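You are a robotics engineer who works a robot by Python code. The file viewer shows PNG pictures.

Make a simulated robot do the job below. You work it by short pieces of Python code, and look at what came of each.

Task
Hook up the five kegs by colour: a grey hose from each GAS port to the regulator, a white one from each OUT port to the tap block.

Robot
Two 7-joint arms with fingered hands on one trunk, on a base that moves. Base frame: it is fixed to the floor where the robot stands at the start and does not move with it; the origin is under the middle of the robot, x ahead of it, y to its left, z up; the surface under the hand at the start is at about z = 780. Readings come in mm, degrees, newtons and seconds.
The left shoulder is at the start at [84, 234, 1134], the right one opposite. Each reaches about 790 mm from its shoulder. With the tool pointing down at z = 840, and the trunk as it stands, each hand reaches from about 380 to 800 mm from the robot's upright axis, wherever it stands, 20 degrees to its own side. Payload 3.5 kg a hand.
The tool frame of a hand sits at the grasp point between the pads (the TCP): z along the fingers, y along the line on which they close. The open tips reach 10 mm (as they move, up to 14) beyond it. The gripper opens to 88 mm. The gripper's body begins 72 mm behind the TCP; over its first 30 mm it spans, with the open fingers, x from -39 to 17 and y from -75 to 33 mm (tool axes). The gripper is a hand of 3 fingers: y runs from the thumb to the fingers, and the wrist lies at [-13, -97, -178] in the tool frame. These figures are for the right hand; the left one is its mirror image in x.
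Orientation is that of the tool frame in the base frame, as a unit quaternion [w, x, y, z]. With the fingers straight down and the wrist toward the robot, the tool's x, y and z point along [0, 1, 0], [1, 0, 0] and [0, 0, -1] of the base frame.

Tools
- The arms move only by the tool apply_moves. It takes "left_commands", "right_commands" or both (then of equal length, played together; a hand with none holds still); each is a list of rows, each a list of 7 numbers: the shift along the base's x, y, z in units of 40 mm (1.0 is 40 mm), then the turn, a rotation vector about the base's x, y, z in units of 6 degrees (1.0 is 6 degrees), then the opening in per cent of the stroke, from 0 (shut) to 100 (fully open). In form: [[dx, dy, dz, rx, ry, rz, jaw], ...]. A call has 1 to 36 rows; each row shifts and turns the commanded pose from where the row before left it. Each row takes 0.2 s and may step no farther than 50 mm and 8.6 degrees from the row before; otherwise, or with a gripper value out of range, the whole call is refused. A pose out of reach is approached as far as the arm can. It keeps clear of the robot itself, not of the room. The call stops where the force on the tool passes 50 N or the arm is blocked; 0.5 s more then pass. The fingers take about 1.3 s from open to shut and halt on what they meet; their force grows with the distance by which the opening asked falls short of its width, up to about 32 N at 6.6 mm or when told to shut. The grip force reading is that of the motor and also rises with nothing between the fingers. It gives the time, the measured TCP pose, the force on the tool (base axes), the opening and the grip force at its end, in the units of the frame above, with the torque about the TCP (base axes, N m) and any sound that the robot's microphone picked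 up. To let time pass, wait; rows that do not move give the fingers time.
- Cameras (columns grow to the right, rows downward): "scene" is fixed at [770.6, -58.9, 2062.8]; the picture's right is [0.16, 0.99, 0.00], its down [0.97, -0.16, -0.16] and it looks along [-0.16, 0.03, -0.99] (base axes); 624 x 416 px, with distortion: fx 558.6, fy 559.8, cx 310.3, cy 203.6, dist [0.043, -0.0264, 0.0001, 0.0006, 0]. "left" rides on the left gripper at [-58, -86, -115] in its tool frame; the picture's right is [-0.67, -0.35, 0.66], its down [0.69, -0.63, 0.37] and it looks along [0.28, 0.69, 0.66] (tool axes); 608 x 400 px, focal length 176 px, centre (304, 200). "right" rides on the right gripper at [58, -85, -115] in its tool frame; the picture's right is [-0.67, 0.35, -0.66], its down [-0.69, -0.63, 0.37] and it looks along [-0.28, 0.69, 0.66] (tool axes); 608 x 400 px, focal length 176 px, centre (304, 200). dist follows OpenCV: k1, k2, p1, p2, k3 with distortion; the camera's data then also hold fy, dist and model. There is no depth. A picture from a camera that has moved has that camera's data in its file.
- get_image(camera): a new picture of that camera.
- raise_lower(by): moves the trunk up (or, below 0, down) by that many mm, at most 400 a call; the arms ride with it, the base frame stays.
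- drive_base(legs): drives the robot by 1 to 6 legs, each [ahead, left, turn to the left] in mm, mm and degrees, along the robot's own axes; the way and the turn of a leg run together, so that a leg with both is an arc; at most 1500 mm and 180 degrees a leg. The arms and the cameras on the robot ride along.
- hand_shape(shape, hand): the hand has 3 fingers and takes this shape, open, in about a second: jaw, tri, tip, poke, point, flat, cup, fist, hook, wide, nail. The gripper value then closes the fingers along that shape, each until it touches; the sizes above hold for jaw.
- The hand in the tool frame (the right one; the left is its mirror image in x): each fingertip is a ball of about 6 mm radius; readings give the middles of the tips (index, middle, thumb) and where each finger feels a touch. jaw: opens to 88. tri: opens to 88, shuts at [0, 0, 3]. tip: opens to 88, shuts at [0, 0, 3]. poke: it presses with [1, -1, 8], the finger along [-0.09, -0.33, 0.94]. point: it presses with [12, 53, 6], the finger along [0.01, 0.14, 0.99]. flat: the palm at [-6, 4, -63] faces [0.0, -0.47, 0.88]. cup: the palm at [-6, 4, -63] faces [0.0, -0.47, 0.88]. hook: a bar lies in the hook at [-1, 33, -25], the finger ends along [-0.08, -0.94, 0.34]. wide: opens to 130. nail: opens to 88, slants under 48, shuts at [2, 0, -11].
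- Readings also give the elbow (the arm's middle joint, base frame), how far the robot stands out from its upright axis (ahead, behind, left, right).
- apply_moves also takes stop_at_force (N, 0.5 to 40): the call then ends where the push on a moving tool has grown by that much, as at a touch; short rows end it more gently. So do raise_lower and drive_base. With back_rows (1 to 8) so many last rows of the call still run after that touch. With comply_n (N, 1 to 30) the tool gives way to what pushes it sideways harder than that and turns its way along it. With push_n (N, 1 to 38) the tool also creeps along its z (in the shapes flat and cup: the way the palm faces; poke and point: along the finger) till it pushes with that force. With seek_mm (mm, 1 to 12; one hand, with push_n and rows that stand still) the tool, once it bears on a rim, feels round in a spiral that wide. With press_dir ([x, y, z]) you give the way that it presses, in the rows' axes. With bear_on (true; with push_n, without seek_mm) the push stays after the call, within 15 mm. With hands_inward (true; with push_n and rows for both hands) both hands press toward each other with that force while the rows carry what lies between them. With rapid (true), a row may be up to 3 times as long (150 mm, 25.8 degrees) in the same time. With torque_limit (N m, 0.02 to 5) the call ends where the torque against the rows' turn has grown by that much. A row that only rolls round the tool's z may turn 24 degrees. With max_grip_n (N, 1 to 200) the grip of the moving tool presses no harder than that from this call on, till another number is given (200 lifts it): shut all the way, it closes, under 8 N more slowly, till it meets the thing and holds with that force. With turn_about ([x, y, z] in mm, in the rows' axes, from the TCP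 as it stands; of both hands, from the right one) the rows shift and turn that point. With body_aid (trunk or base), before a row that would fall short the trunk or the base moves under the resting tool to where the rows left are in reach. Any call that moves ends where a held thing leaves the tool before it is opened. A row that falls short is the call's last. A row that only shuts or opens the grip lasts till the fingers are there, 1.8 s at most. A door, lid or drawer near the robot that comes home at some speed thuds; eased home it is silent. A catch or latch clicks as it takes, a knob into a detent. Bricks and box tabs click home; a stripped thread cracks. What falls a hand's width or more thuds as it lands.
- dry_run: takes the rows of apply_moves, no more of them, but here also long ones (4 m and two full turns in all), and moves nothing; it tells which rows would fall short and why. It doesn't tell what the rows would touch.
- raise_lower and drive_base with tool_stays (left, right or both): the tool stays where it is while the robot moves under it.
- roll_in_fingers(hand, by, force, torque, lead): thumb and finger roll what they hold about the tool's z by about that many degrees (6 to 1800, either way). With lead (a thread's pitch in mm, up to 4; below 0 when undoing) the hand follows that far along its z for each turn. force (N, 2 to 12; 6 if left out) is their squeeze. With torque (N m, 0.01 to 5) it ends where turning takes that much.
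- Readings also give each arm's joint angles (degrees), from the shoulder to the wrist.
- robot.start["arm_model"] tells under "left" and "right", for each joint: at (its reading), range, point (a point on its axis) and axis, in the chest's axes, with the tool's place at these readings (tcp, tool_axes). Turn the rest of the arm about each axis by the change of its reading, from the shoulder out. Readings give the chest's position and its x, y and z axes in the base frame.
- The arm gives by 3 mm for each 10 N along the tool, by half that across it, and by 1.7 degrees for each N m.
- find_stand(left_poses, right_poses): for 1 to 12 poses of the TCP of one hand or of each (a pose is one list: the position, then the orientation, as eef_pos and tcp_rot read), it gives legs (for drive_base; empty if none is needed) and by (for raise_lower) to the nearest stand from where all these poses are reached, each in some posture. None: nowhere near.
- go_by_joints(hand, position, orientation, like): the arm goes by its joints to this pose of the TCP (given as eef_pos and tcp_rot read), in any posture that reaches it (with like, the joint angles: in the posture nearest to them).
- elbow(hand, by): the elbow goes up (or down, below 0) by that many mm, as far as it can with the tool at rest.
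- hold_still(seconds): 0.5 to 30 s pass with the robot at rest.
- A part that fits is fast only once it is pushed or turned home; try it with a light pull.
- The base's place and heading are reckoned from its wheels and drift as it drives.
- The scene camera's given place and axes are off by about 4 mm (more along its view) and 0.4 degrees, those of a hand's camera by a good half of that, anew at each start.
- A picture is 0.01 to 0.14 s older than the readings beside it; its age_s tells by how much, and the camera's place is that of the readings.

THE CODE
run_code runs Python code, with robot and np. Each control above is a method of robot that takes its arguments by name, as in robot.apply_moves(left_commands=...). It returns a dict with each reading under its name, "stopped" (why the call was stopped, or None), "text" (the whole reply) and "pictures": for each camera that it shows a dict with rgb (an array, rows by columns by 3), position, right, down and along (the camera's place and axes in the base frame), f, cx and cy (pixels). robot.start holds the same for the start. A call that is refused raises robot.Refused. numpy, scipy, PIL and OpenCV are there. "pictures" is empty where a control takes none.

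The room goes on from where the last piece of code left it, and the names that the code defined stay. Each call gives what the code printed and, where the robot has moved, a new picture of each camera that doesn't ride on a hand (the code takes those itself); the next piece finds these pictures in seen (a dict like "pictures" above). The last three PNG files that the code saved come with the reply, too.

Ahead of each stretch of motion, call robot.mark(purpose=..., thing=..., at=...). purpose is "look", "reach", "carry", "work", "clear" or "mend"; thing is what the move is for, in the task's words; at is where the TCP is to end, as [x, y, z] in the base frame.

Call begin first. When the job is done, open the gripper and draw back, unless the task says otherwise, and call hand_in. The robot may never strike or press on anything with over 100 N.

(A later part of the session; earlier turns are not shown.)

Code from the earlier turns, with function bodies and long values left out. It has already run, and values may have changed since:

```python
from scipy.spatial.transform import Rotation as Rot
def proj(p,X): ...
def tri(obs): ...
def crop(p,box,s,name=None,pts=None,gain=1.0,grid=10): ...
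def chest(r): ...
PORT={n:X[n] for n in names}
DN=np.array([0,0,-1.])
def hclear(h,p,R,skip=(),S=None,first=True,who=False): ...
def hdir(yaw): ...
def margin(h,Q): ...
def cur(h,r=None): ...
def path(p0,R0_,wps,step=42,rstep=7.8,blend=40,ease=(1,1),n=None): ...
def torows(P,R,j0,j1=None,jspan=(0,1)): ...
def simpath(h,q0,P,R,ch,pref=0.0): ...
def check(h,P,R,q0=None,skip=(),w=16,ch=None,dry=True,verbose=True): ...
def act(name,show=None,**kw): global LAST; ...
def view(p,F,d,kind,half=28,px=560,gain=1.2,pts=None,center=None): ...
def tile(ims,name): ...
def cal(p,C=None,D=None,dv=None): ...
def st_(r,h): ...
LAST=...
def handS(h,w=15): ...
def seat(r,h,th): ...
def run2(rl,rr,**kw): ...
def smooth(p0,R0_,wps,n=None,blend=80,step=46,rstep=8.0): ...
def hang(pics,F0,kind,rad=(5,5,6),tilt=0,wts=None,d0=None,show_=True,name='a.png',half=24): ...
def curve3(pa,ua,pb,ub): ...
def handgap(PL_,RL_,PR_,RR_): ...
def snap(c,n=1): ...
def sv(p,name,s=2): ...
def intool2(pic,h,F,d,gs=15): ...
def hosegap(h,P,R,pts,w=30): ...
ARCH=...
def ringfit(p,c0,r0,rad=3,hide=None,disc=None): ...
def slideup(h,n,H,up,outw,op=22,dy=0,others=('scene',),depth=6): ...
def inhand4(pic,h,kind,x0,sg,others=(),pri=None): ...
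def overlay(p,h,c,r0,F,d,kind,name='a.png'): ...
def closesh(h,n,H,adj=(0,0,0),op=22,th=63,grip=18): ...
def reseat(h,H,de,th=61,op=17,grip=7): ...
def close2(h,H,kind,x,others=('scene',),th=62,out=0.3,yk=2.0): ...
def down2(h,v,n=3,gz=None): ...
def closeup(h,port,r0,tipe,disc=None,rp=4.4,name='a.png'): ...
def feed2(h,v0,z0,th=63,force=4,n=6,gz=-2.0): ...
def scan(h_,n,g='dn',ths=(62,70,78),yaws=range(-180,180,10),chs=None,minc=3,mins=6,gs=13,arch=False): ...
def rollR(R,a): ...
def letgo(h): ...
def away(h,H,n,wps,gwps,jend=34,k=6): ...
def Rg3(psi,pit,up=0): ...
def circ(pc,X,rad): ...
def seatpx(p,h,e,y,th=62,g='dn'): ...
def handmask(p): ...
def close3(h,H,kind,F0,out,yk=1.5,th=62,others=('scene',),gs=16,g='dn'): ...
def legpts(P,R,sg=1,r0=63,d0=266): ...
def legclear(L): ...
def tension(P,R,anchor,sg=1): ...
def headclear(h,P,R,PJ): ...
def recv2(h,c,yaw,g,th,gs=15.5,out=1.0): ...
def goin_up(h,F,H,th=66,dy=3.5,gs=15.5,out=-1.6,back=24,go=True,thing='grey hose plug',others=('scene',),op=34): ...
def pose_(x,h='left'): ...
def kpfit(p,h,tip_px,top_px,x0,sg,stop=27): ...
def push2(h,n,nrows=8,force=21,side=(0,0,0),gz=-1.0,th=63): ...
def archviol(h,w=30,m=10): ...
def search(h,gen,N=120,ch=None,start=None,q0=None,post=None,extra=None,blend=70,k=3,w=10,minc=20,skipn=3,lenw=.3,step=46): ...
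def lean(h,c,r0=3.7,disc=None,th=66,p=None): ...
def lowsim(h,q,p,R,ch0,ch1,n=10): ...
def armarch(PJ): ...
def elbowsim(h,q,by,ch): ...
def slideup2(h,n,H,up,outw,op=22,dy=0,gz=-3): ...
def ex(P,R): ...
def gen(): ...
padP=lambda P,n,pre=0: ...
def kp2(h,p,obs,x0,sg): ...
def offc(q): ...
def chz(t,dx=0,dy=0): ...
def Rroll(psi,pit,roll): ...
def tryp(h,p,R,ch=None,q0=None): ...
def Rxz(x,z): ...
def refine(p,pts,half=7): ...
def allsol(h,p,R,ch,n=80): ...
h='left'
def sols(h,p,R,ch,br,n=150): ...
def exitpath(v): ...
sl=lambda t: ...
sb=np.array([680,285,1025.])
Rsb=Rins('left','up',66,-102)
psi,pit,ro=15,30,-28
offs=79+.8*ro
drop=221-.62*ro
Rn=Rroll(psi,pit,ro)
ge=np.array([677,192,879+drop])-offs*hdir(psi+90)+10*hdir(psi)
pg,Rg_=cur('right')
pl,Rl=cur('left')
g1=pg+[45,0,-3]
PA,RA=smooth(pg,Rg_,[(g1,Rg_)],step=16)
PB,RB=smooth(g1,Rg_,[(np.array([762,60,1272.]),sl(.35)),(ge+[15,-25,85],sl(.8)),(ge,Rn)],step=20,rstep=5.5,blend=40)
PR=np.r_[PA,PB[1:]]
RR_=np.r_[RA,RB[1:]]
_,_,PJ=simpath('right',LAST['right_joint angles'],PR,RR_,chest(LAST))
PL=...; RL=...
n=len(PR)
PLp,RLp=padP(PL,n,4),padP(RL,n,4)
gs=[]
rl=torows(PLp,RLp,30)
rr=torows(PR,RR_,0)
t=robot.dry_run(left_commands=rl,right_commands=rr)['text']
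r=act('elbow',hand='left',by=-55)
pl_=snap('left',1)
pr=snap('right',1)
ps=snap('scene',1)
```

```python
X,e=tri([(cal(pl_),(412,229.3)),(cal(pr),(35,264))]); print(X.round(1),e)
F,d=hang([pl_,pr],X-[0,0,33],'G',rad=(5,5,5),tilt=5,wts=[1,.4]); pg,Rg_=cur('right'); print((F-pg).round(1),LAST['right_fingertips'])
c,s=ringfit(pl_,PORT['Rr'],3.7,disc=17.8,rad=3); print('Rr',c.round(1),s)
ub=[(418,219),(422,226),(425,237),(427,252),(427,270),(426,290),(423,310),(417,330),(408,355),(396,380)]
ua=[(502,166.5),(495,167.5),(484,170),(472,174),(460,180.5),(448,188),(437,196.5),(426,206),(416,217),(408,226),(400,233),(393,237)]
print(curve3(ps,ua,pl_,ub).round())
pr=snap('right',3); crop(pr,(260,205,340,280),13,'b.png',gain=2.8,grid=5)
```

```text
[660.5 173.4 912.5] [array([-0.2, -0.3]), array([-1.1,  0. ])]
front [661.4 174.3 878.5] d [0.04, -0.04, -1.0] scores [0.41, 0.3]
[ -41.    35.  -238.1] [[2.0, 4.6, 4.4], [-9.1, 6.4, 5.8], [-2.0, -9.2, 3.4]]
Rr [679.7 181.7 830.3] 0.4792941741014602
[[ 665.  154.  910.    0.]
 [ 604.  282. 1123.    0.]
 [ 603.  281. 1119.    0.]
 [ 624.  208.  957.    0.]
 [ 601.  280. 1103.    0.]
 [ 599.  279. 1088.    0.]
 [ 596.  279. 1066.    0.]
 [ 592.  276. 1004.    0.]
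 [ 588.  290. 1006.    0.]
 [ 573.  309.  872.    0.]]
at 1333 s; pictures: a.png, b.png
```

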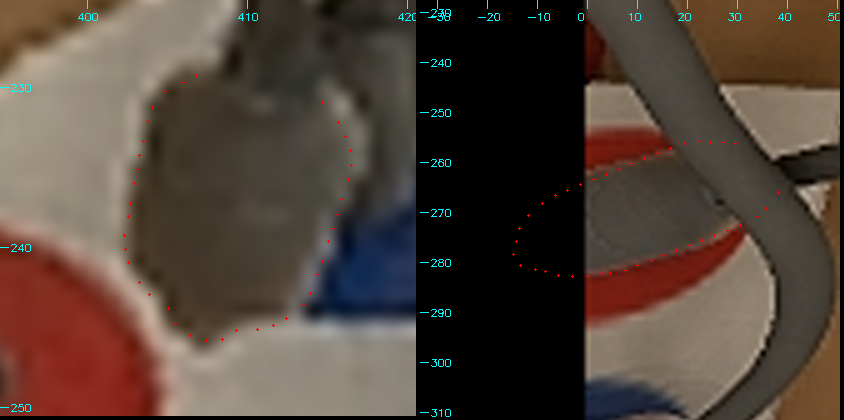

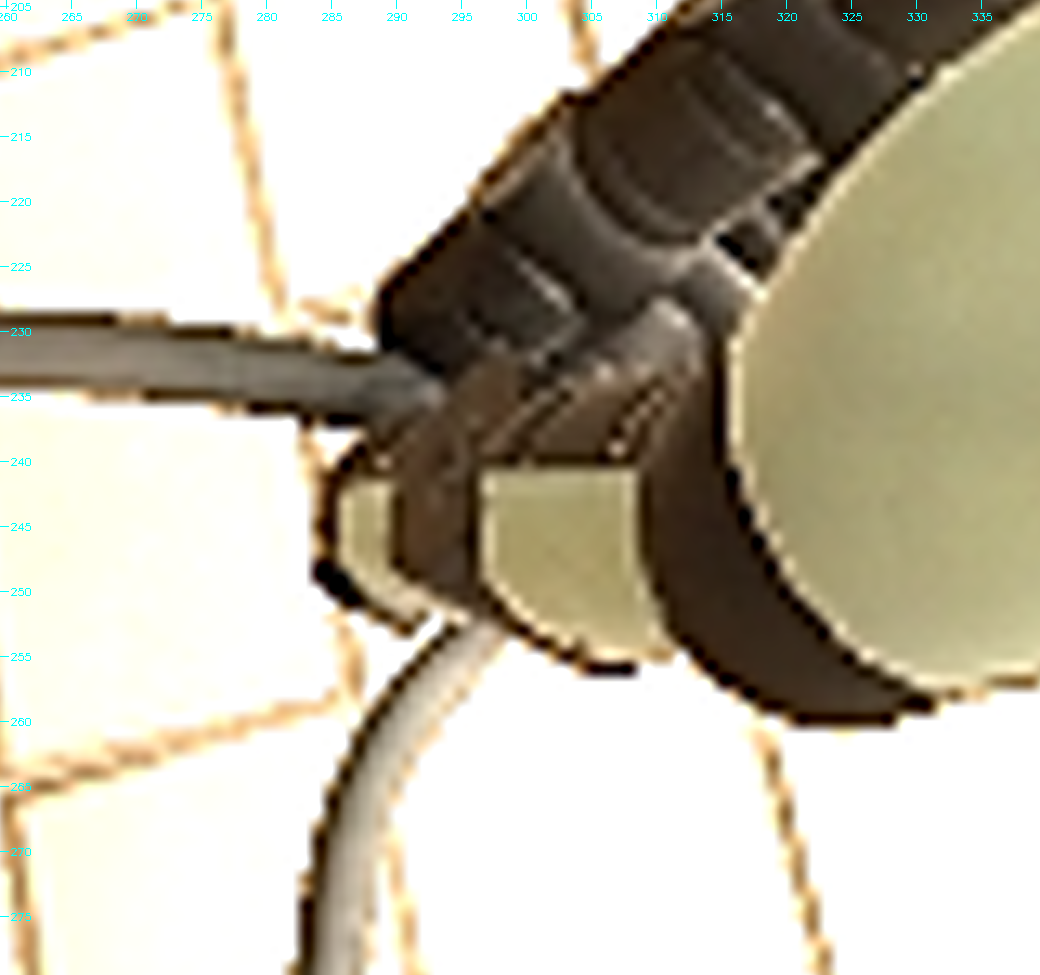

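```python
H=-133; Hd=H+180; Fe=np.array([680,187,878.5]); pl,Rl=cur('left')
gp_,Rp_=recv2('left',Fe,H,'up',66,gs=15.5,out=-1.6); pre=gp_-34*hdir(H)-34*Rp_[:,1]+[0,0,15]
PL,RL=smooth(pl,Rl,[(pre+[6,18,50],Rp_),(pre,Rp_)],step=20,blend=30); QL,t=check('left',PL,RL,w=30); _,_,PJ=simpath('left',LAST['left_joint angles'],PL,RL,chest(LAST))
print('arm-G3',armarch(PJ).round().astype(int).tolist()); print('hand-G3',hosegap('left',PL,RL,ARCH['G3'][::3],w=30).tolist()); print('plug',hosegap('left',PL,RL,[Fe,Fe+[0,0,150]],w=30).tolist())
PR,RR_=smooth(pg,Rg_,[(pg+Fe-F,Rg_)],step=6); n=max(len(PL),len(PR)); print(len(PR),handgap(padP(PL,n),padP(RL,n),padP(PR,n),padP(RR_,n)).min())
P4,R4=path(pre,Rp_,[(gp_-22*hdir(H),Rp_),(gp_,Rp_),(gp_+[0,-6,-40],Rp_)],step=15); check('left',P4,R4,q0=QL[-1],dry=False,w=28)
rl=torows(padP(PL,n),padP(RL,n),30,34); rr=torows(padP(PR,n),padP(RR_,n),0); t=robot.dry_run(left_commands=rl,right_commands=rr)['text']; print(t[:100])
```

```text
rows 15 hand clear (85.8, 'plugRb', [-5.0, 36.0, -17.0]) at 15 | sim err 0 margin 21 arm clear 130@8 minJ6 89 end [ 91.  58. -44.  54. 140. -97.  10.] elbow [ 388.  400. 1002.]
  dry: every row is in reach
arm-G3 [114, 112, 108, 102, 92, 79, 63, 46, 34, 25, 18, 14, 11, 10, 10]
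hand-G3 [78, 78, 78, 76, 72, 67, 63, 59, 58, 52, 42, 36, 32, 30, 30, 30]
plug [82, 81, 80, 78, 74, 68, 60, 52, 43, 36, 31, 27, 24, 23, 22, 22]
13 110.25420106106066
rows 8 hand clear (28.6, 'plugRb', [-5.0, 35.0, -17.0]) at 8 | sim err 0 margin 25 arm clear 117@7 minJ6 86 end [ 87.  53. -46.  60. 132. -86.  10.] elbow [393. 387. 971.]
every row is in reach
left fingertips at the last pose, as now bent (base frame): [[686.0, 217.0, 91
at 1333 s; pictures: scene
```

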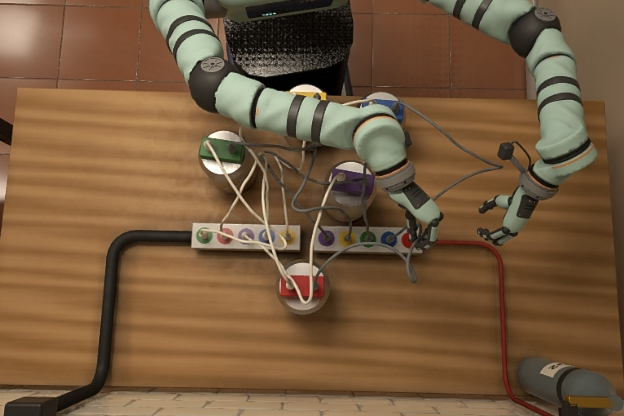

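```python
r=run2(rl,rr); st_(r,'left'); st_(r,'right'); print(r['right_fingertips'],r['left_joint angles'],r['left_elbow'])
r=act('hold_still',seconds=1.5); F=Fe.copy()
for i in range(2):
    pl_=snap('left',1); pr=snap('right',1); F,d=hang([pl_,pr],F,'G',rad=(7,7,5),tilt=5,wts=[1,.6])
sv(pl_,'b.png',2); c,s=ringfit(pl_,PORT['Rr'],3.7,disc=17.8,rad=3); print('Rr',c.round(1),s)
cb,s=ringfit(pr,PORT['Rr'],3.7,disc=17.8,rad=4); print(cb.round(1),s); crop(pr,(0,220,120,320),8,'c.png',gain=1.6,grid=10)
```

```text
t 1336.4 None pos [677.4, 233.7, 910.6] F [0.1, 0.4, 0.3] w 30.1 gf 0.0 touch None 
t 1336.4 None pos [721.0, 153.1, 1116.1] F [0.3, -0.6, -0.7] w 0.2 gf 10.3 touch None 
[[2.0, 4.6, 4.4], [-9.1, 6.4, 5.8], [-2.0, -9.2, 3.4]] [90.1, 58.2, -43.0, 56.3, 139.3, -96.9, 11.4] [385.4, 402.7, 1001.4]
front [673.2 188.  883.8] d [-0.03, 0.04, -1.0] scores [0.4, 0.28]
front [673.3 188.  883.7] d [-0.02, 0.03, -1.0] scores [0.42, 0.29]
Rr [679.7 180.5 830.3] 0.5266843050145342
[680.6 182.1 830.3] 0.20137544697432908
at 1338 s; pictures: scene, a.png, b.png, c.png
```

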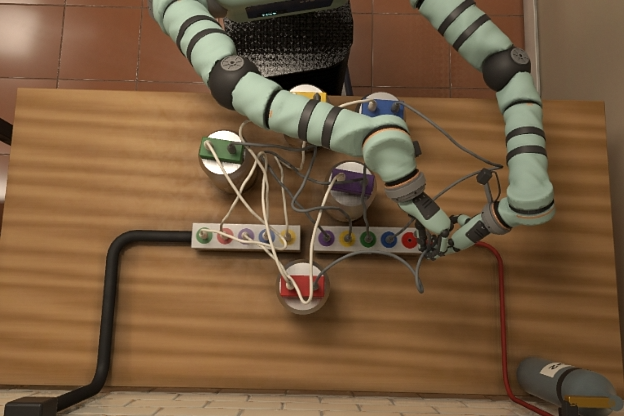

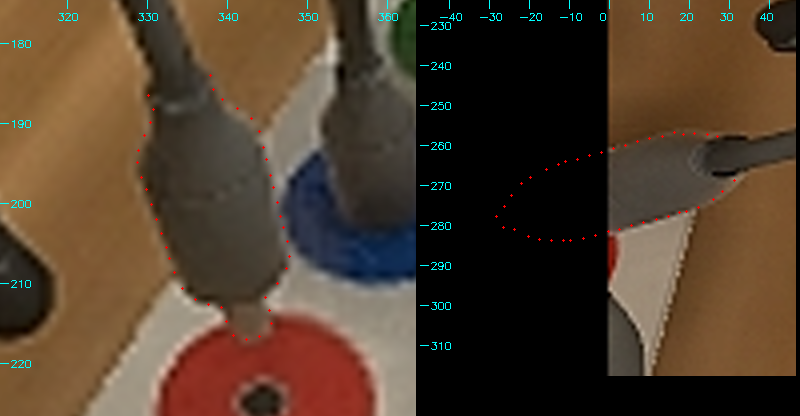

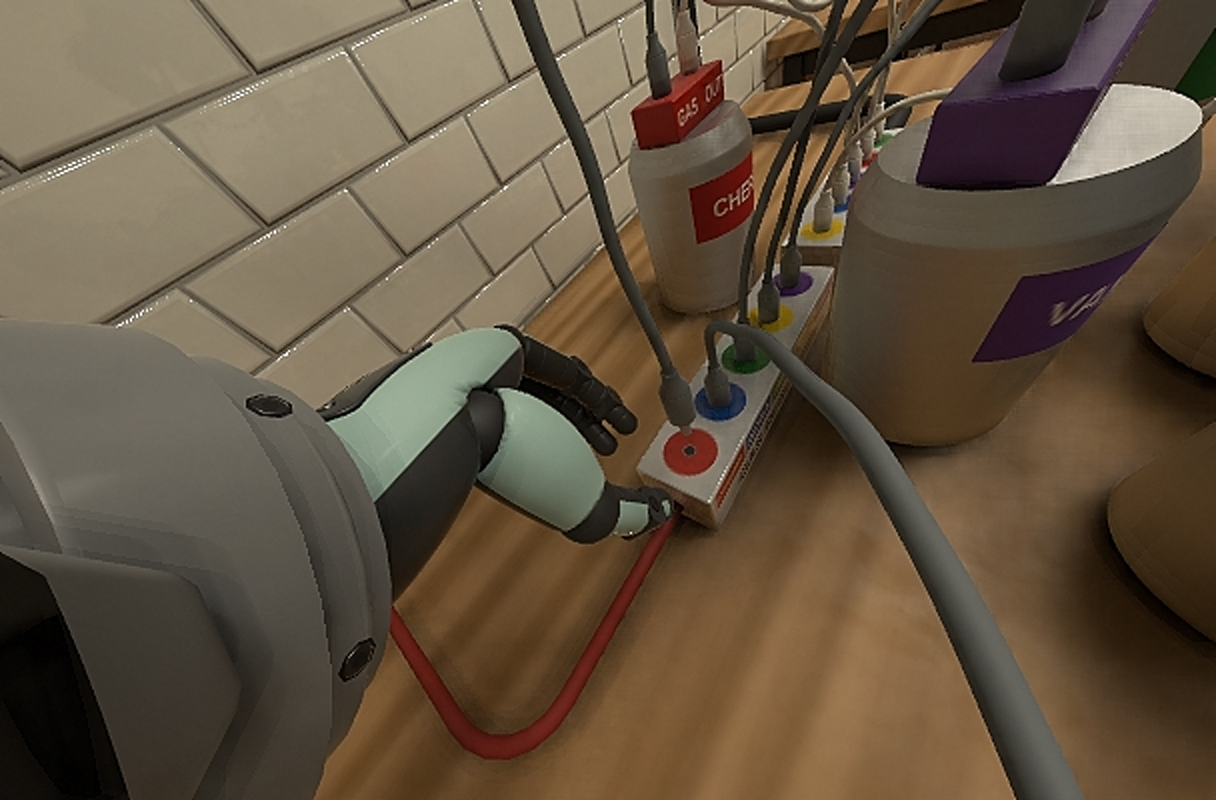

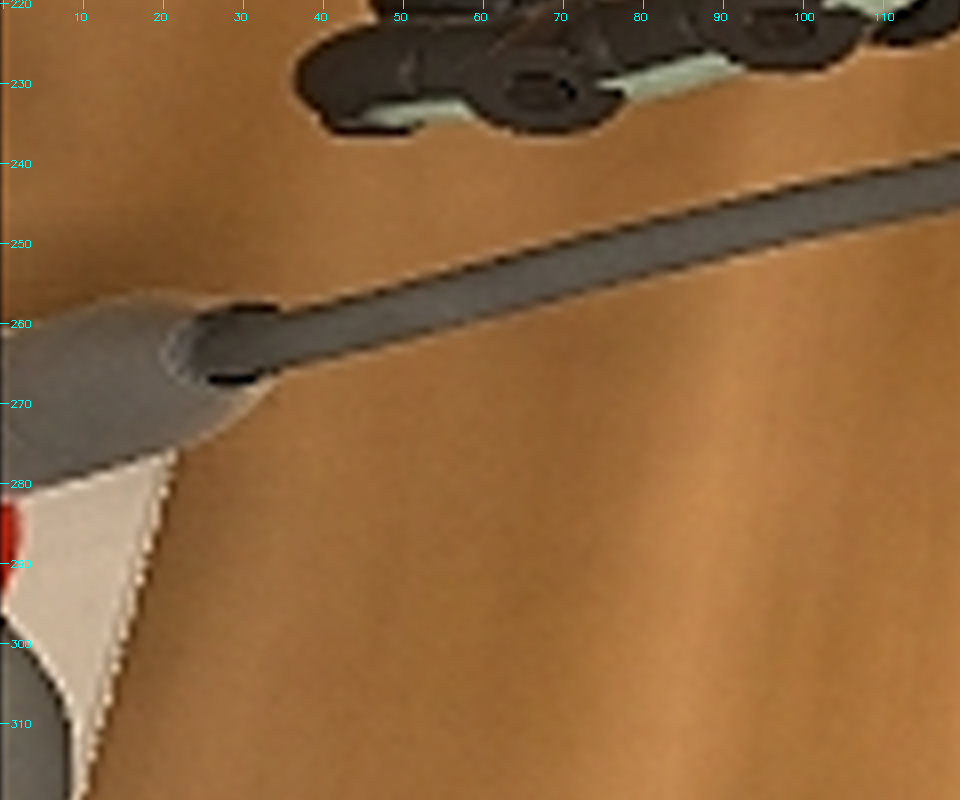

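```python
pl_=snap('left',3); pr=snap('right',3); ps=snap('scene',3)
X,e=tri([(cal(pl_),(333.6,185.9)),(cal(pr),(27.5,263))]); print((X-[0,0,33]).round(1),e)
TL=pl_['tp']+np.array(LAST['left_fingertips'])@pl_['tR'].T; print('left tips in right cam',proj(cal(pr),TL).round(1))
F1,d1=hang([pl_],X-[0,0,33],'G',rad=(6,6,8),tilt=2,name='c.png'); F1b,d1=hang([pl_,pr],X-[0,0,33],'G',rad=(4,4,5),tilt=2,wts=[1,.6],name='c.png')
tile([crop(pl_,(320,175,360,225),14,gain=1.8,grid=5,pts=[(333.6,185.9)]),crop(pr,(0,205,70,285),9,gain=1.8,grid=10,pts=np.r_[proj(cal(pr),TL),[(27.5,263)]])],'a.png'); crop(ps,(395,220,455,270),16,'b.png',gain=1.8,grid=5,pts=proj(cal(ps),[X,X-[0,0,33]]))
```

```text
[674.  187.5 884.1] [array([0.1, 0. ]), array([ 0.2, -0. ])]
left tips in right cam [[ 48.4 229.4]
 [ 57.3 219.3]
 [-13.7 188.7]]
front [673.2 187.9 883.9] d [-0.01, 0.0, -1.0] scores [0.41]
front [673.4 187.7 883.5] d [-0.01, 0.02, -1.0] scores [0.41, 0.27]
at 1338 s; pictures: c.png, a.png, b.png
```

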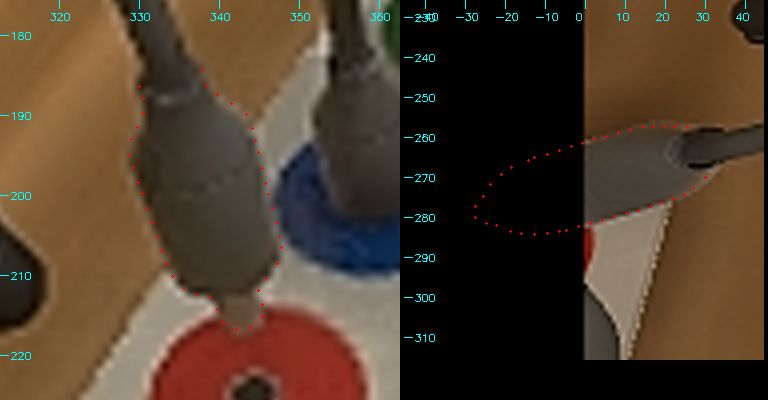

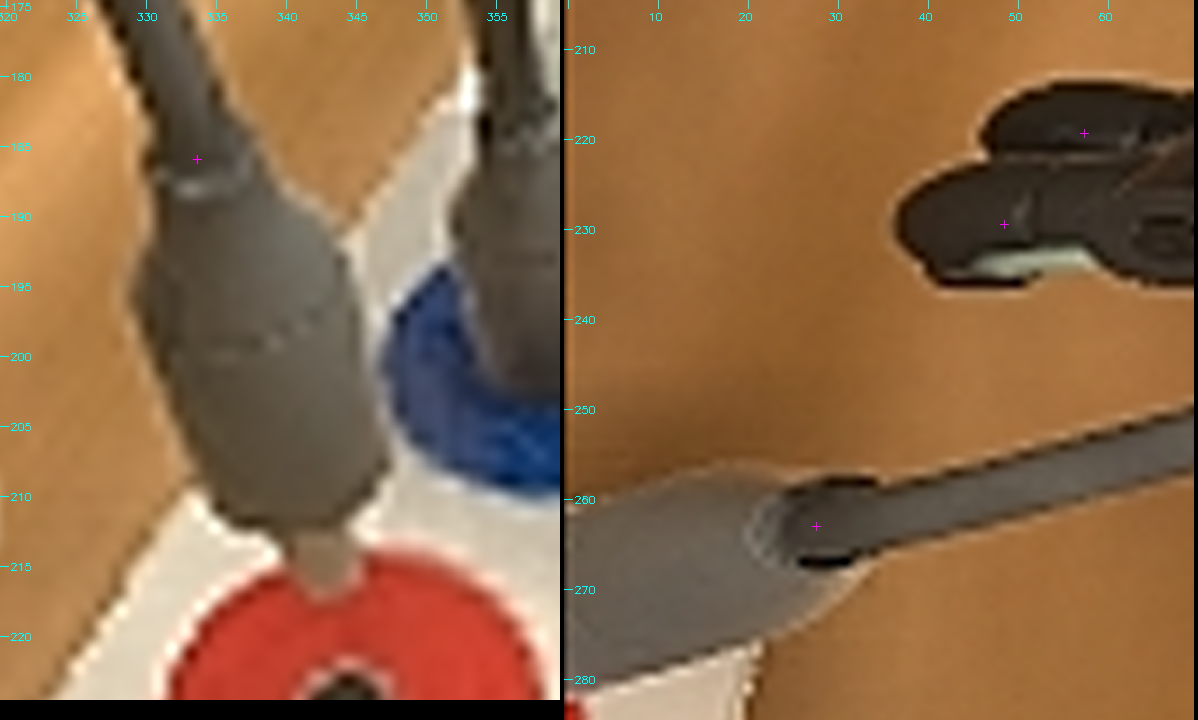

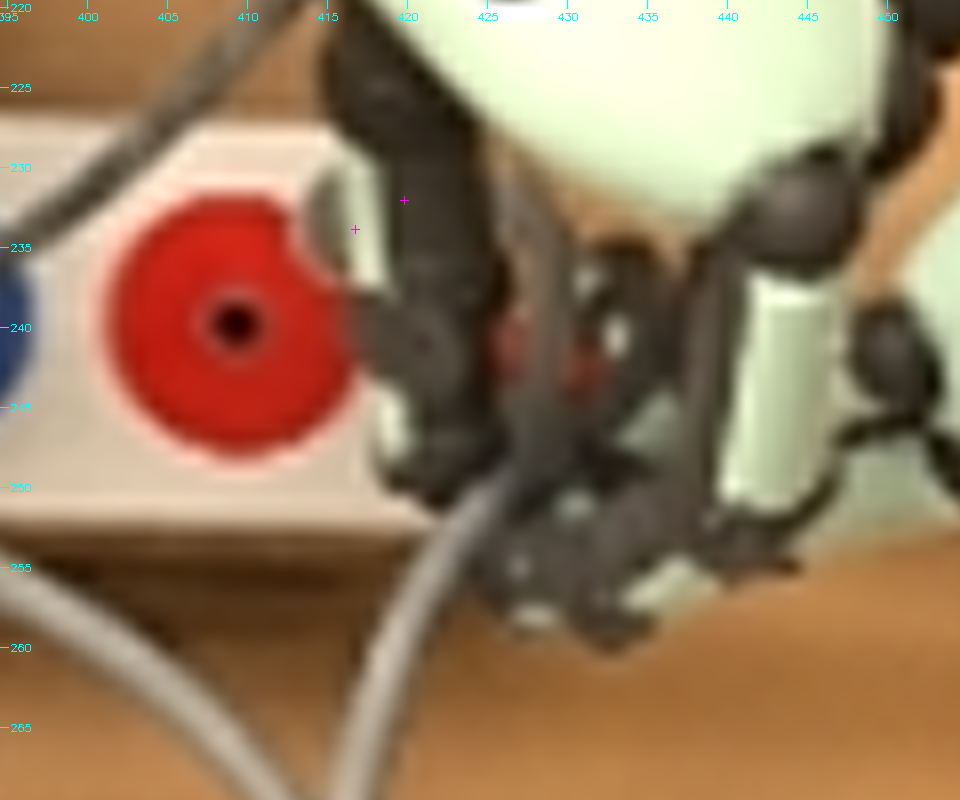

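```python
F=np.array([673.5,187.7,883.8]); d=DN.copy()
P,R=goin_up(h,F,H,go=False,back=24); _,_,PJ=simpath('left',LAST['left_joint angles'],P,R,chest(LAST)); print(armarch(PJ).round(),hosegap('left',P,R,ARCH['G3'][::3],w=30))
P,R=goin_up(h,F,H,go=True,back=24)
pics=[snap('left',2),snap('right',1)]
F2,d2=hang(pics,F,'G',rad=(3,3,3),tilt=3,wts=[1,.6],name='b.png'); a=intool2(pics[0],h,F,d,15); b=intool2(pics[0],h,F2,d2,15)
crop(pics[0],(273,195,363,275),10,'a.png',gain=2.0,grid=5); print(LAST['right_fingertips'])
```

```text
rows 6 hand clear (46.5, 'plugRb', [-5.0, 36.0, -17.0]) at 6 | sim err 0 margin 25 arm clear 121@2 minJ6 91 end [ 89.  56. -44.  62. 135. -91.  15.] elbow [389. 396. 991.]
  dry: every row is in reach
gap to plug axis [17 14 10  7  3  2  3] hose [23 21 18 16 14 14 15]
[  5.  -2.  -9. -12. -10. -10.] [29 32 38 42 32 24 20]
rows 6 hand clear (46.5, 'plugRb', [-5.0, 36.0, -17.0]) at 6 | sim err 0 margin 25 arm clear 121@2 minJ6 91 end [ 89.  56. -44.  62. 135. -91.  15.] elbow [389. 396. 991.]
  dry: every row is in reach
gap to plug axis [17 14 10  7  3  2  3] hose [23 21 18 16 14 14 15]
t 1339.7 None pos [668.5, 190.2, 902.0] F [-0.1, -0.2, -0.5] w 30.1 gf 0.1 touch None 
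[-2.2  0.4 -0. ] elbow [384.0, 400.1, 995.6]
front [672.7 187.4 883.8] d [-0.04, 0.05, -1.0] scores [0.34, 0.27]
plug in tool: along 15.2 out 3.2 y 5.0 theta 114.1
plug in tool: along 14.9 out 2.3 y 5.6 theta 114.7
[[2.0, 4.6, 4.4], [-9.1, 6.4, 5.8], [-2.0, -9.2, 3.4]]
at 1340 s; pictures: scene, b.png, a.png
```

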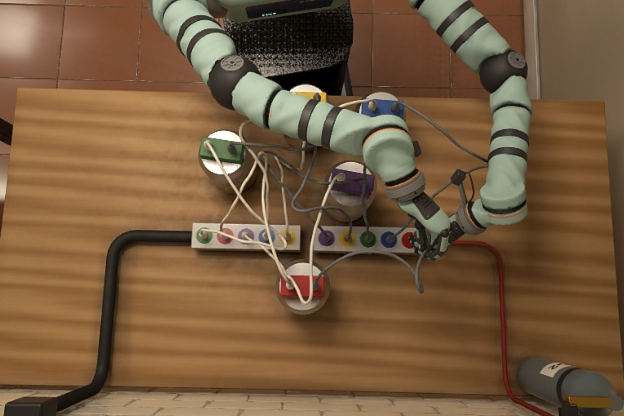

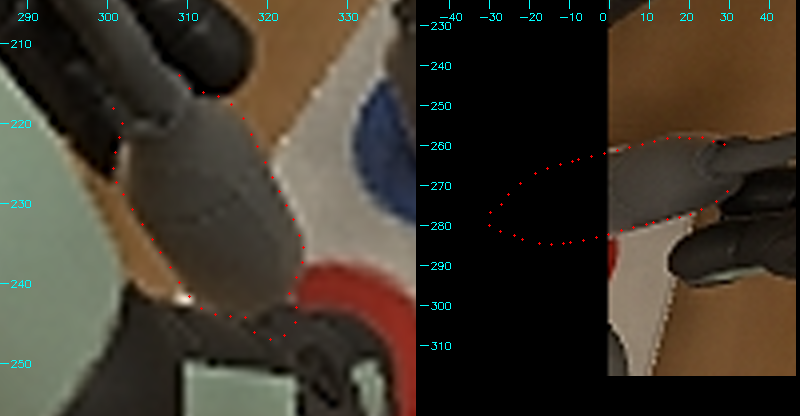

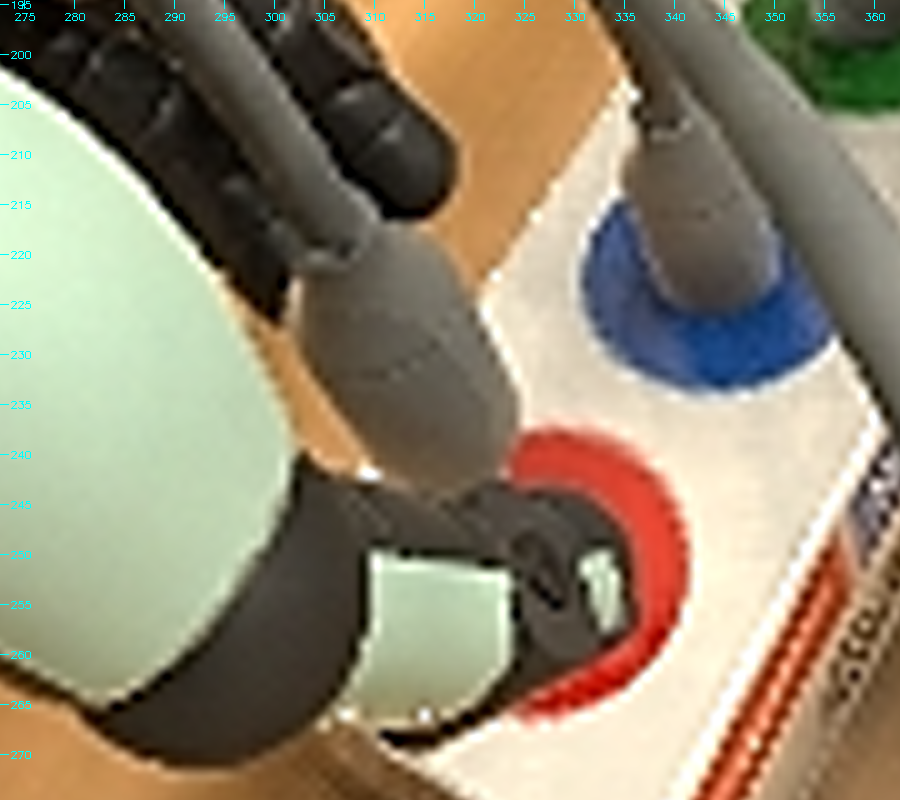

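```python
F0=(F+F2)/2+0.6*-cur(h)[1][:,1]
s_=close3('left',Hd,'G',F0,0.4,th=114,gs=16,yk=1.3)
r=act('hold_still',seconds=0.5); seat(r,h,114); print(r['right_fingertips'])
p=snap('left',6); crop(p,(273,195,363,275),10,'a.png',gain=2.0,grid=5); crop(p,(298,210,338,262),20,'b.png',gain=2.4,grid=2)
```

```text
left over [-0.6 -1.6 -0.1]
t 1342.7 stopped in row 1 (left hand): the held thing left the tool; the commanded pose is now the measured one pos [672.8, 188.1, 902.2] F [-0.3, -0.3, 0.2] w 12.6 gf 6.5 touch [[-3.2, 7.1, 2.5], [7.8, 7.6, 2.9], [1.1, -7.0, 1.7]] 
t 1342.7 gf 6.5 w 12.6 centre [-0.8  1. ] ridges -4.2 3.6 tips y [ 11.5  10.4 -11.6]
t 1343.3 gf 6.8 w 11.0 centre [-1.1  1.5] ridges -4.1 3.7 tips y [ 11.5  10.4 -10.2]
[[2.0, 4.6, 4.4], [-9.1, 6.4, 5.8], [-2.0, -9.2, 3.4]]
at 1343 s; pictures: scene, a.png, b.png
```

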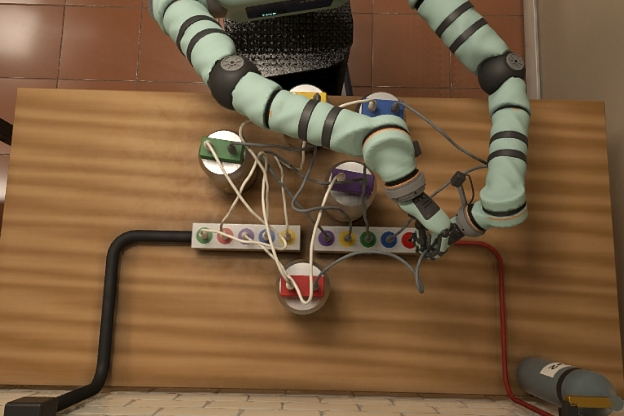

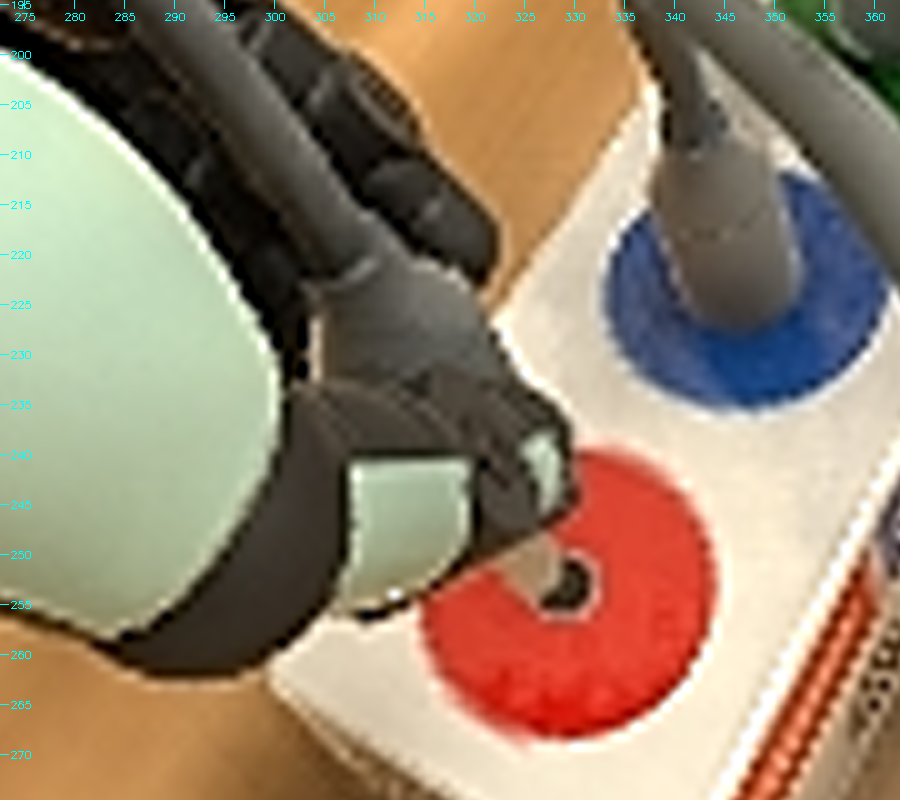

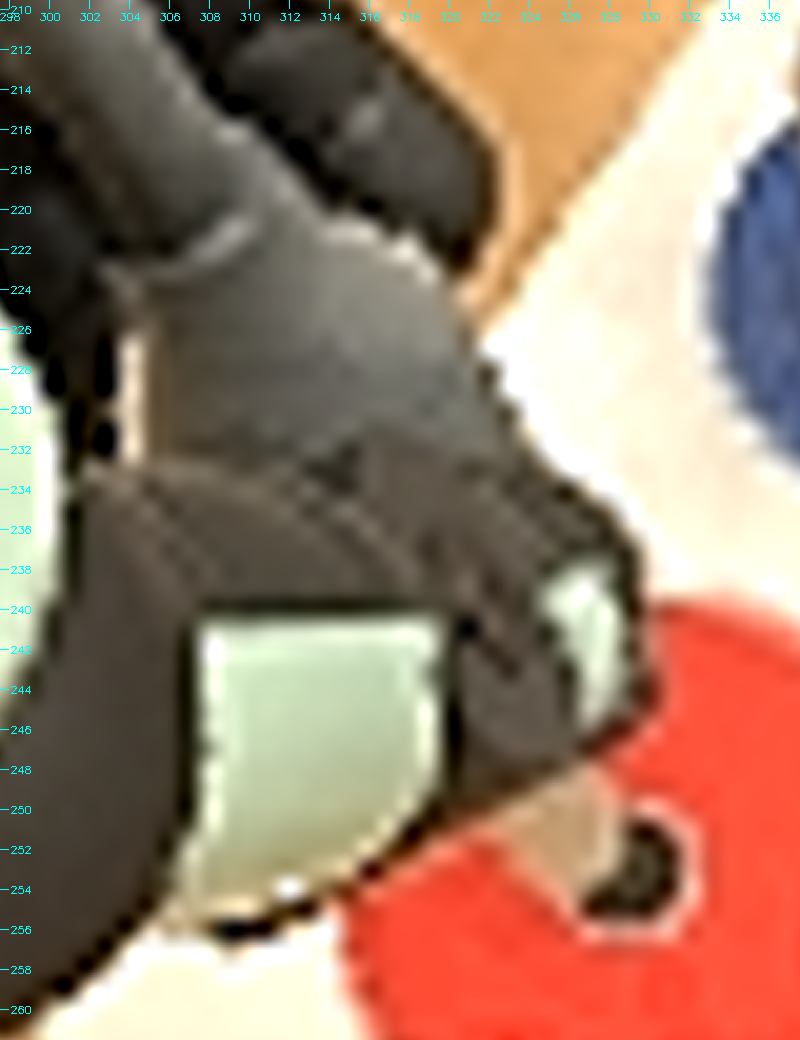

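```python
pr=snap('right',3)
Fh,dh,Ft,dt=kp2(h,p,[(p,-33,(306.8,219.8),.5),(p,14.3,(326,251.9),.4)],[15.8,2.0,1.5,114,-6],[1.2,.8,.5,6,6]); x1=kp2.x
F3,d3,Ft3,dt3=inhand4(p,h,'G',x1,[1.2,.7,.6,3,3])
tile([view(p,Fh,dh,'G',half=24,px=620,gain=2.0),view(p,F3,d3,'G',half=24,px=620,gain=2.0)],'a.png')
crop(pr,(0,235,70,305),12,'b.png',gain=1.8,grid=5,pts=proj(cal(pr),[Fh-33*dh,Fh-20*dh]))
c,s=ringfit(p,PORT['Rr'],3.7,disc=17.8,rad=2); print('Rr',c.round(1),s)
```

```text
x [ 17.3   2.    1.2 113.2 -12.2] res [-0.1 -0.3 -0.1 -0.2  1.2  0.  -0.6 -0.1 -1. ] tip [668.5 191.8 868.4] tilt 12.3 [-0.2  0.1 -1. ]
in hand: along 17.6 out 1.4 y 1.0 theta 112.3 side -17.7 score 0.329 | tip [665.1 193.4 867.7] tilt 17.9
Rr [678.8 180.4 830.3] 0.5459472438635756
at 1343 s; pictures: a.png, b.png
```

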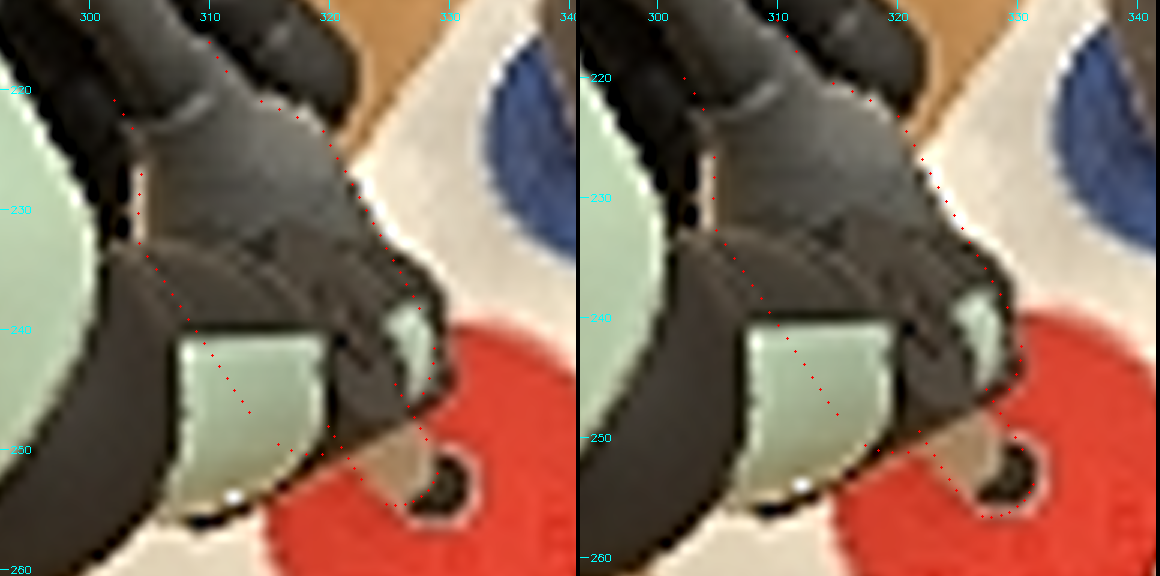

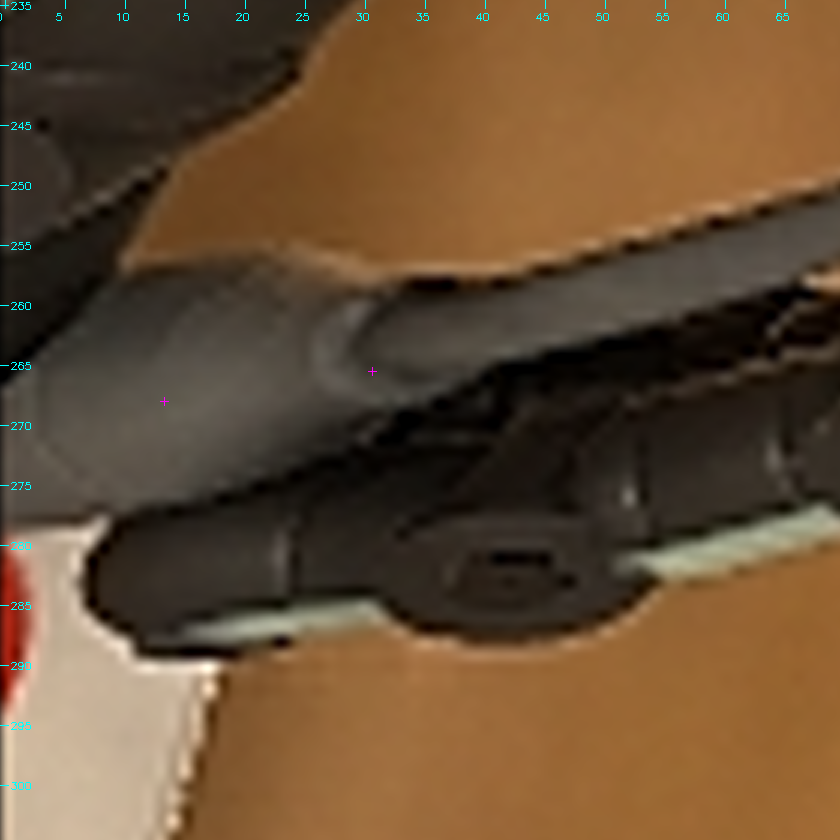

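```python
Fh,dh,Ft,dt=kp2(h,p,[(p,-33,(306.8,219.8),.5),(p,14.3,(326,251.9),.4),(pr,-33,(34,263),1.3)],[15.8,2.0,1.5,114,-8],[1.2,.8,.5,6,6]); x1=kp2.x
PORT['Rr']=np.array([679.2,180.4,830.3]); p0,R0_=cur(h); pg,Rg_=cur('right')
def hovpose(frac,up,dyaw=0):
    d_=R0_@dt; ax=np.cross(d_,DN); an=np.arccos(d_@DN); R1=Rot.from_euler('z',dyaw,degrees=True).as_matrix()@Rot.from_rotvec(ax/np.linalg.norm(ax)*an*frac).as_matrix()@R0_
    return PORT['Rr']+[0,0,up]-R1@(Ft+14.3*dt),R1
for frac,dyaw in ((.5,-4),(.7,-6),(1,-8)):
    p1,R1=hovpose(frac,4,dyaw); P,R=path(p0,R0_,[(p1,R1)],n=7); P2,R2=path(p1,R1,[(p1-[0,0,10],R1)],n=2); Q,e,PJ=simpath(h,LAST['left_joint angles'],np.r_[P,P2[1:]],np.r_[R,R2[1:]],chest(LAST))
    print(frac,p1.round(1),'margin %.0f err %.0f'%(margin(h,Q).min(),e.max()),'arm-G3',armarch(PJ)[-1].round(),'hand-G3',hosegap(h,P2,R2,ARCH['G3'][::3],w=11),hclear(h,P2[-1],R1,who=True,first=False,S=handS(h,11)),'cam',(P2[-1]+R1@[-58,-86,-115]).round())
Q,e,PJ=simpath('right',LAST['right_joint angles'],*path(pg,Rg_,[(pg+[-6,0,-50],Rg_)],n=5),chest(LAST)); print(armarch(PJ).round(),10-archviol('right',5)(np.array([pg+[-6,0,-50]]),Rg_[None]))
```

```text
x [ 16.9   2.3   1.1 112.6 -12.7] res [-1.6 -0.4 -0.1 -0.3 -1.7  1.5  0.9  0.4 -0.7 -0.2 -0.8] tip [668.3 192.  868.8] tilt 12.8 [-0.2  0.1 -1. ]
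0.5 [680.1 178.4 867.9] margin 30 err 0 arm-G3 -21.0 hand-G3 [ 2 -3 -8] (24.2, 'plugRb', [-5.0, 31.0, -17.0]) cam [607. 246. 976.]
0.7 [678.9 179.4 868. ] margin 29 err 0 arm-G3 -20.0 hand-G3 [ -3  -8 -13] (22.9, 'plugRb', [-5.0, 31.0, -17.0]) cam [604. 253. 972.]
1 [677.2 181.  867.9] margin 28 err 0 arm-G3 -17.0 hand-G3 [-11 -15 -16] (22.2, 'plugRb', [-5.0, 31.0, -17.0]) cam [600. 263. 964.]
[22. 17. 11.  7.  4.] 56.16378856739361
at 1343 s; pictures: none, as the robot has not moved
```

```python
p1,R1=hovpose(.6,4,-5); P,R=path(p0,R0_,[(p1,R1)],n=7); Pg,Rg2=path(pg,Rg_,[(pg+[-4,2,-33],Rg_)],n=7); H=-138; Hd=H+180
robot.mark(purpose='carry',thing='last grey hose plug to the red regulator port',at=[float(v) for v in p1])
r=run2(torows(P,R,0),torows(Pg,Rg2,0)); st_(r,h); st_(r,'right'); seat(r,h,114); print((cur(h)[0]-p1).round(1),r['right_fingertips'],r['left_elbow'],r['right_elbow'])
p=snap('left',4); F_=p['tp']+p['tR']@Ft; d_=p['tR']@dt
crop(p,(273,175,383,285),9,'b.png',gain=1.7,grid=5); sv(p,'c.png',2)
p,c=closeup(h,PORT['Rr'],3.7,F_+14.3*d_,disc=17.8,rp=3.0)
```

```text
t 1345.0 None pos [679.9, 179.6, 868.1] F [-0.5, -0.6, 0.1] w 11.1 gf 7.5 touch [[-3.6, 7.3, 2.4], [8.0, 6.5, 2.6], [1.2, -5.8, 2.4]] 
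t 1345.0 None pos [715.9, 156.6, 1083.4] F [0.3, 0.2, 0.2] w 0.2 gf 10.7 touch None 
t 1345.0 gf 7.5 w 11.1 centre [-1.  1.] ridges -4.6 3.5 tips y [  9.9  10.4 -11.8]
[0.4 0.7 0.1] [[2.0, 4.6, 4.4], [-9.1, 6.4, 5.8], [-2.0, -9.2, 3.4]] [384.6, 392.4, 960.2] [392.8, -140.0, 1141.9]
port [678.8 180.3 830.3] tip est - port [0.6 0.  3.9] hole px [327.7 253.8] tip px [326.  251.8] above hole px [326.5 251.9] J [[-0.93, -0.29, -0.31], [-0.17, 0.93, -0.5]]
at 1345 s; pictures: scene, b.png, c.png, a.png
```

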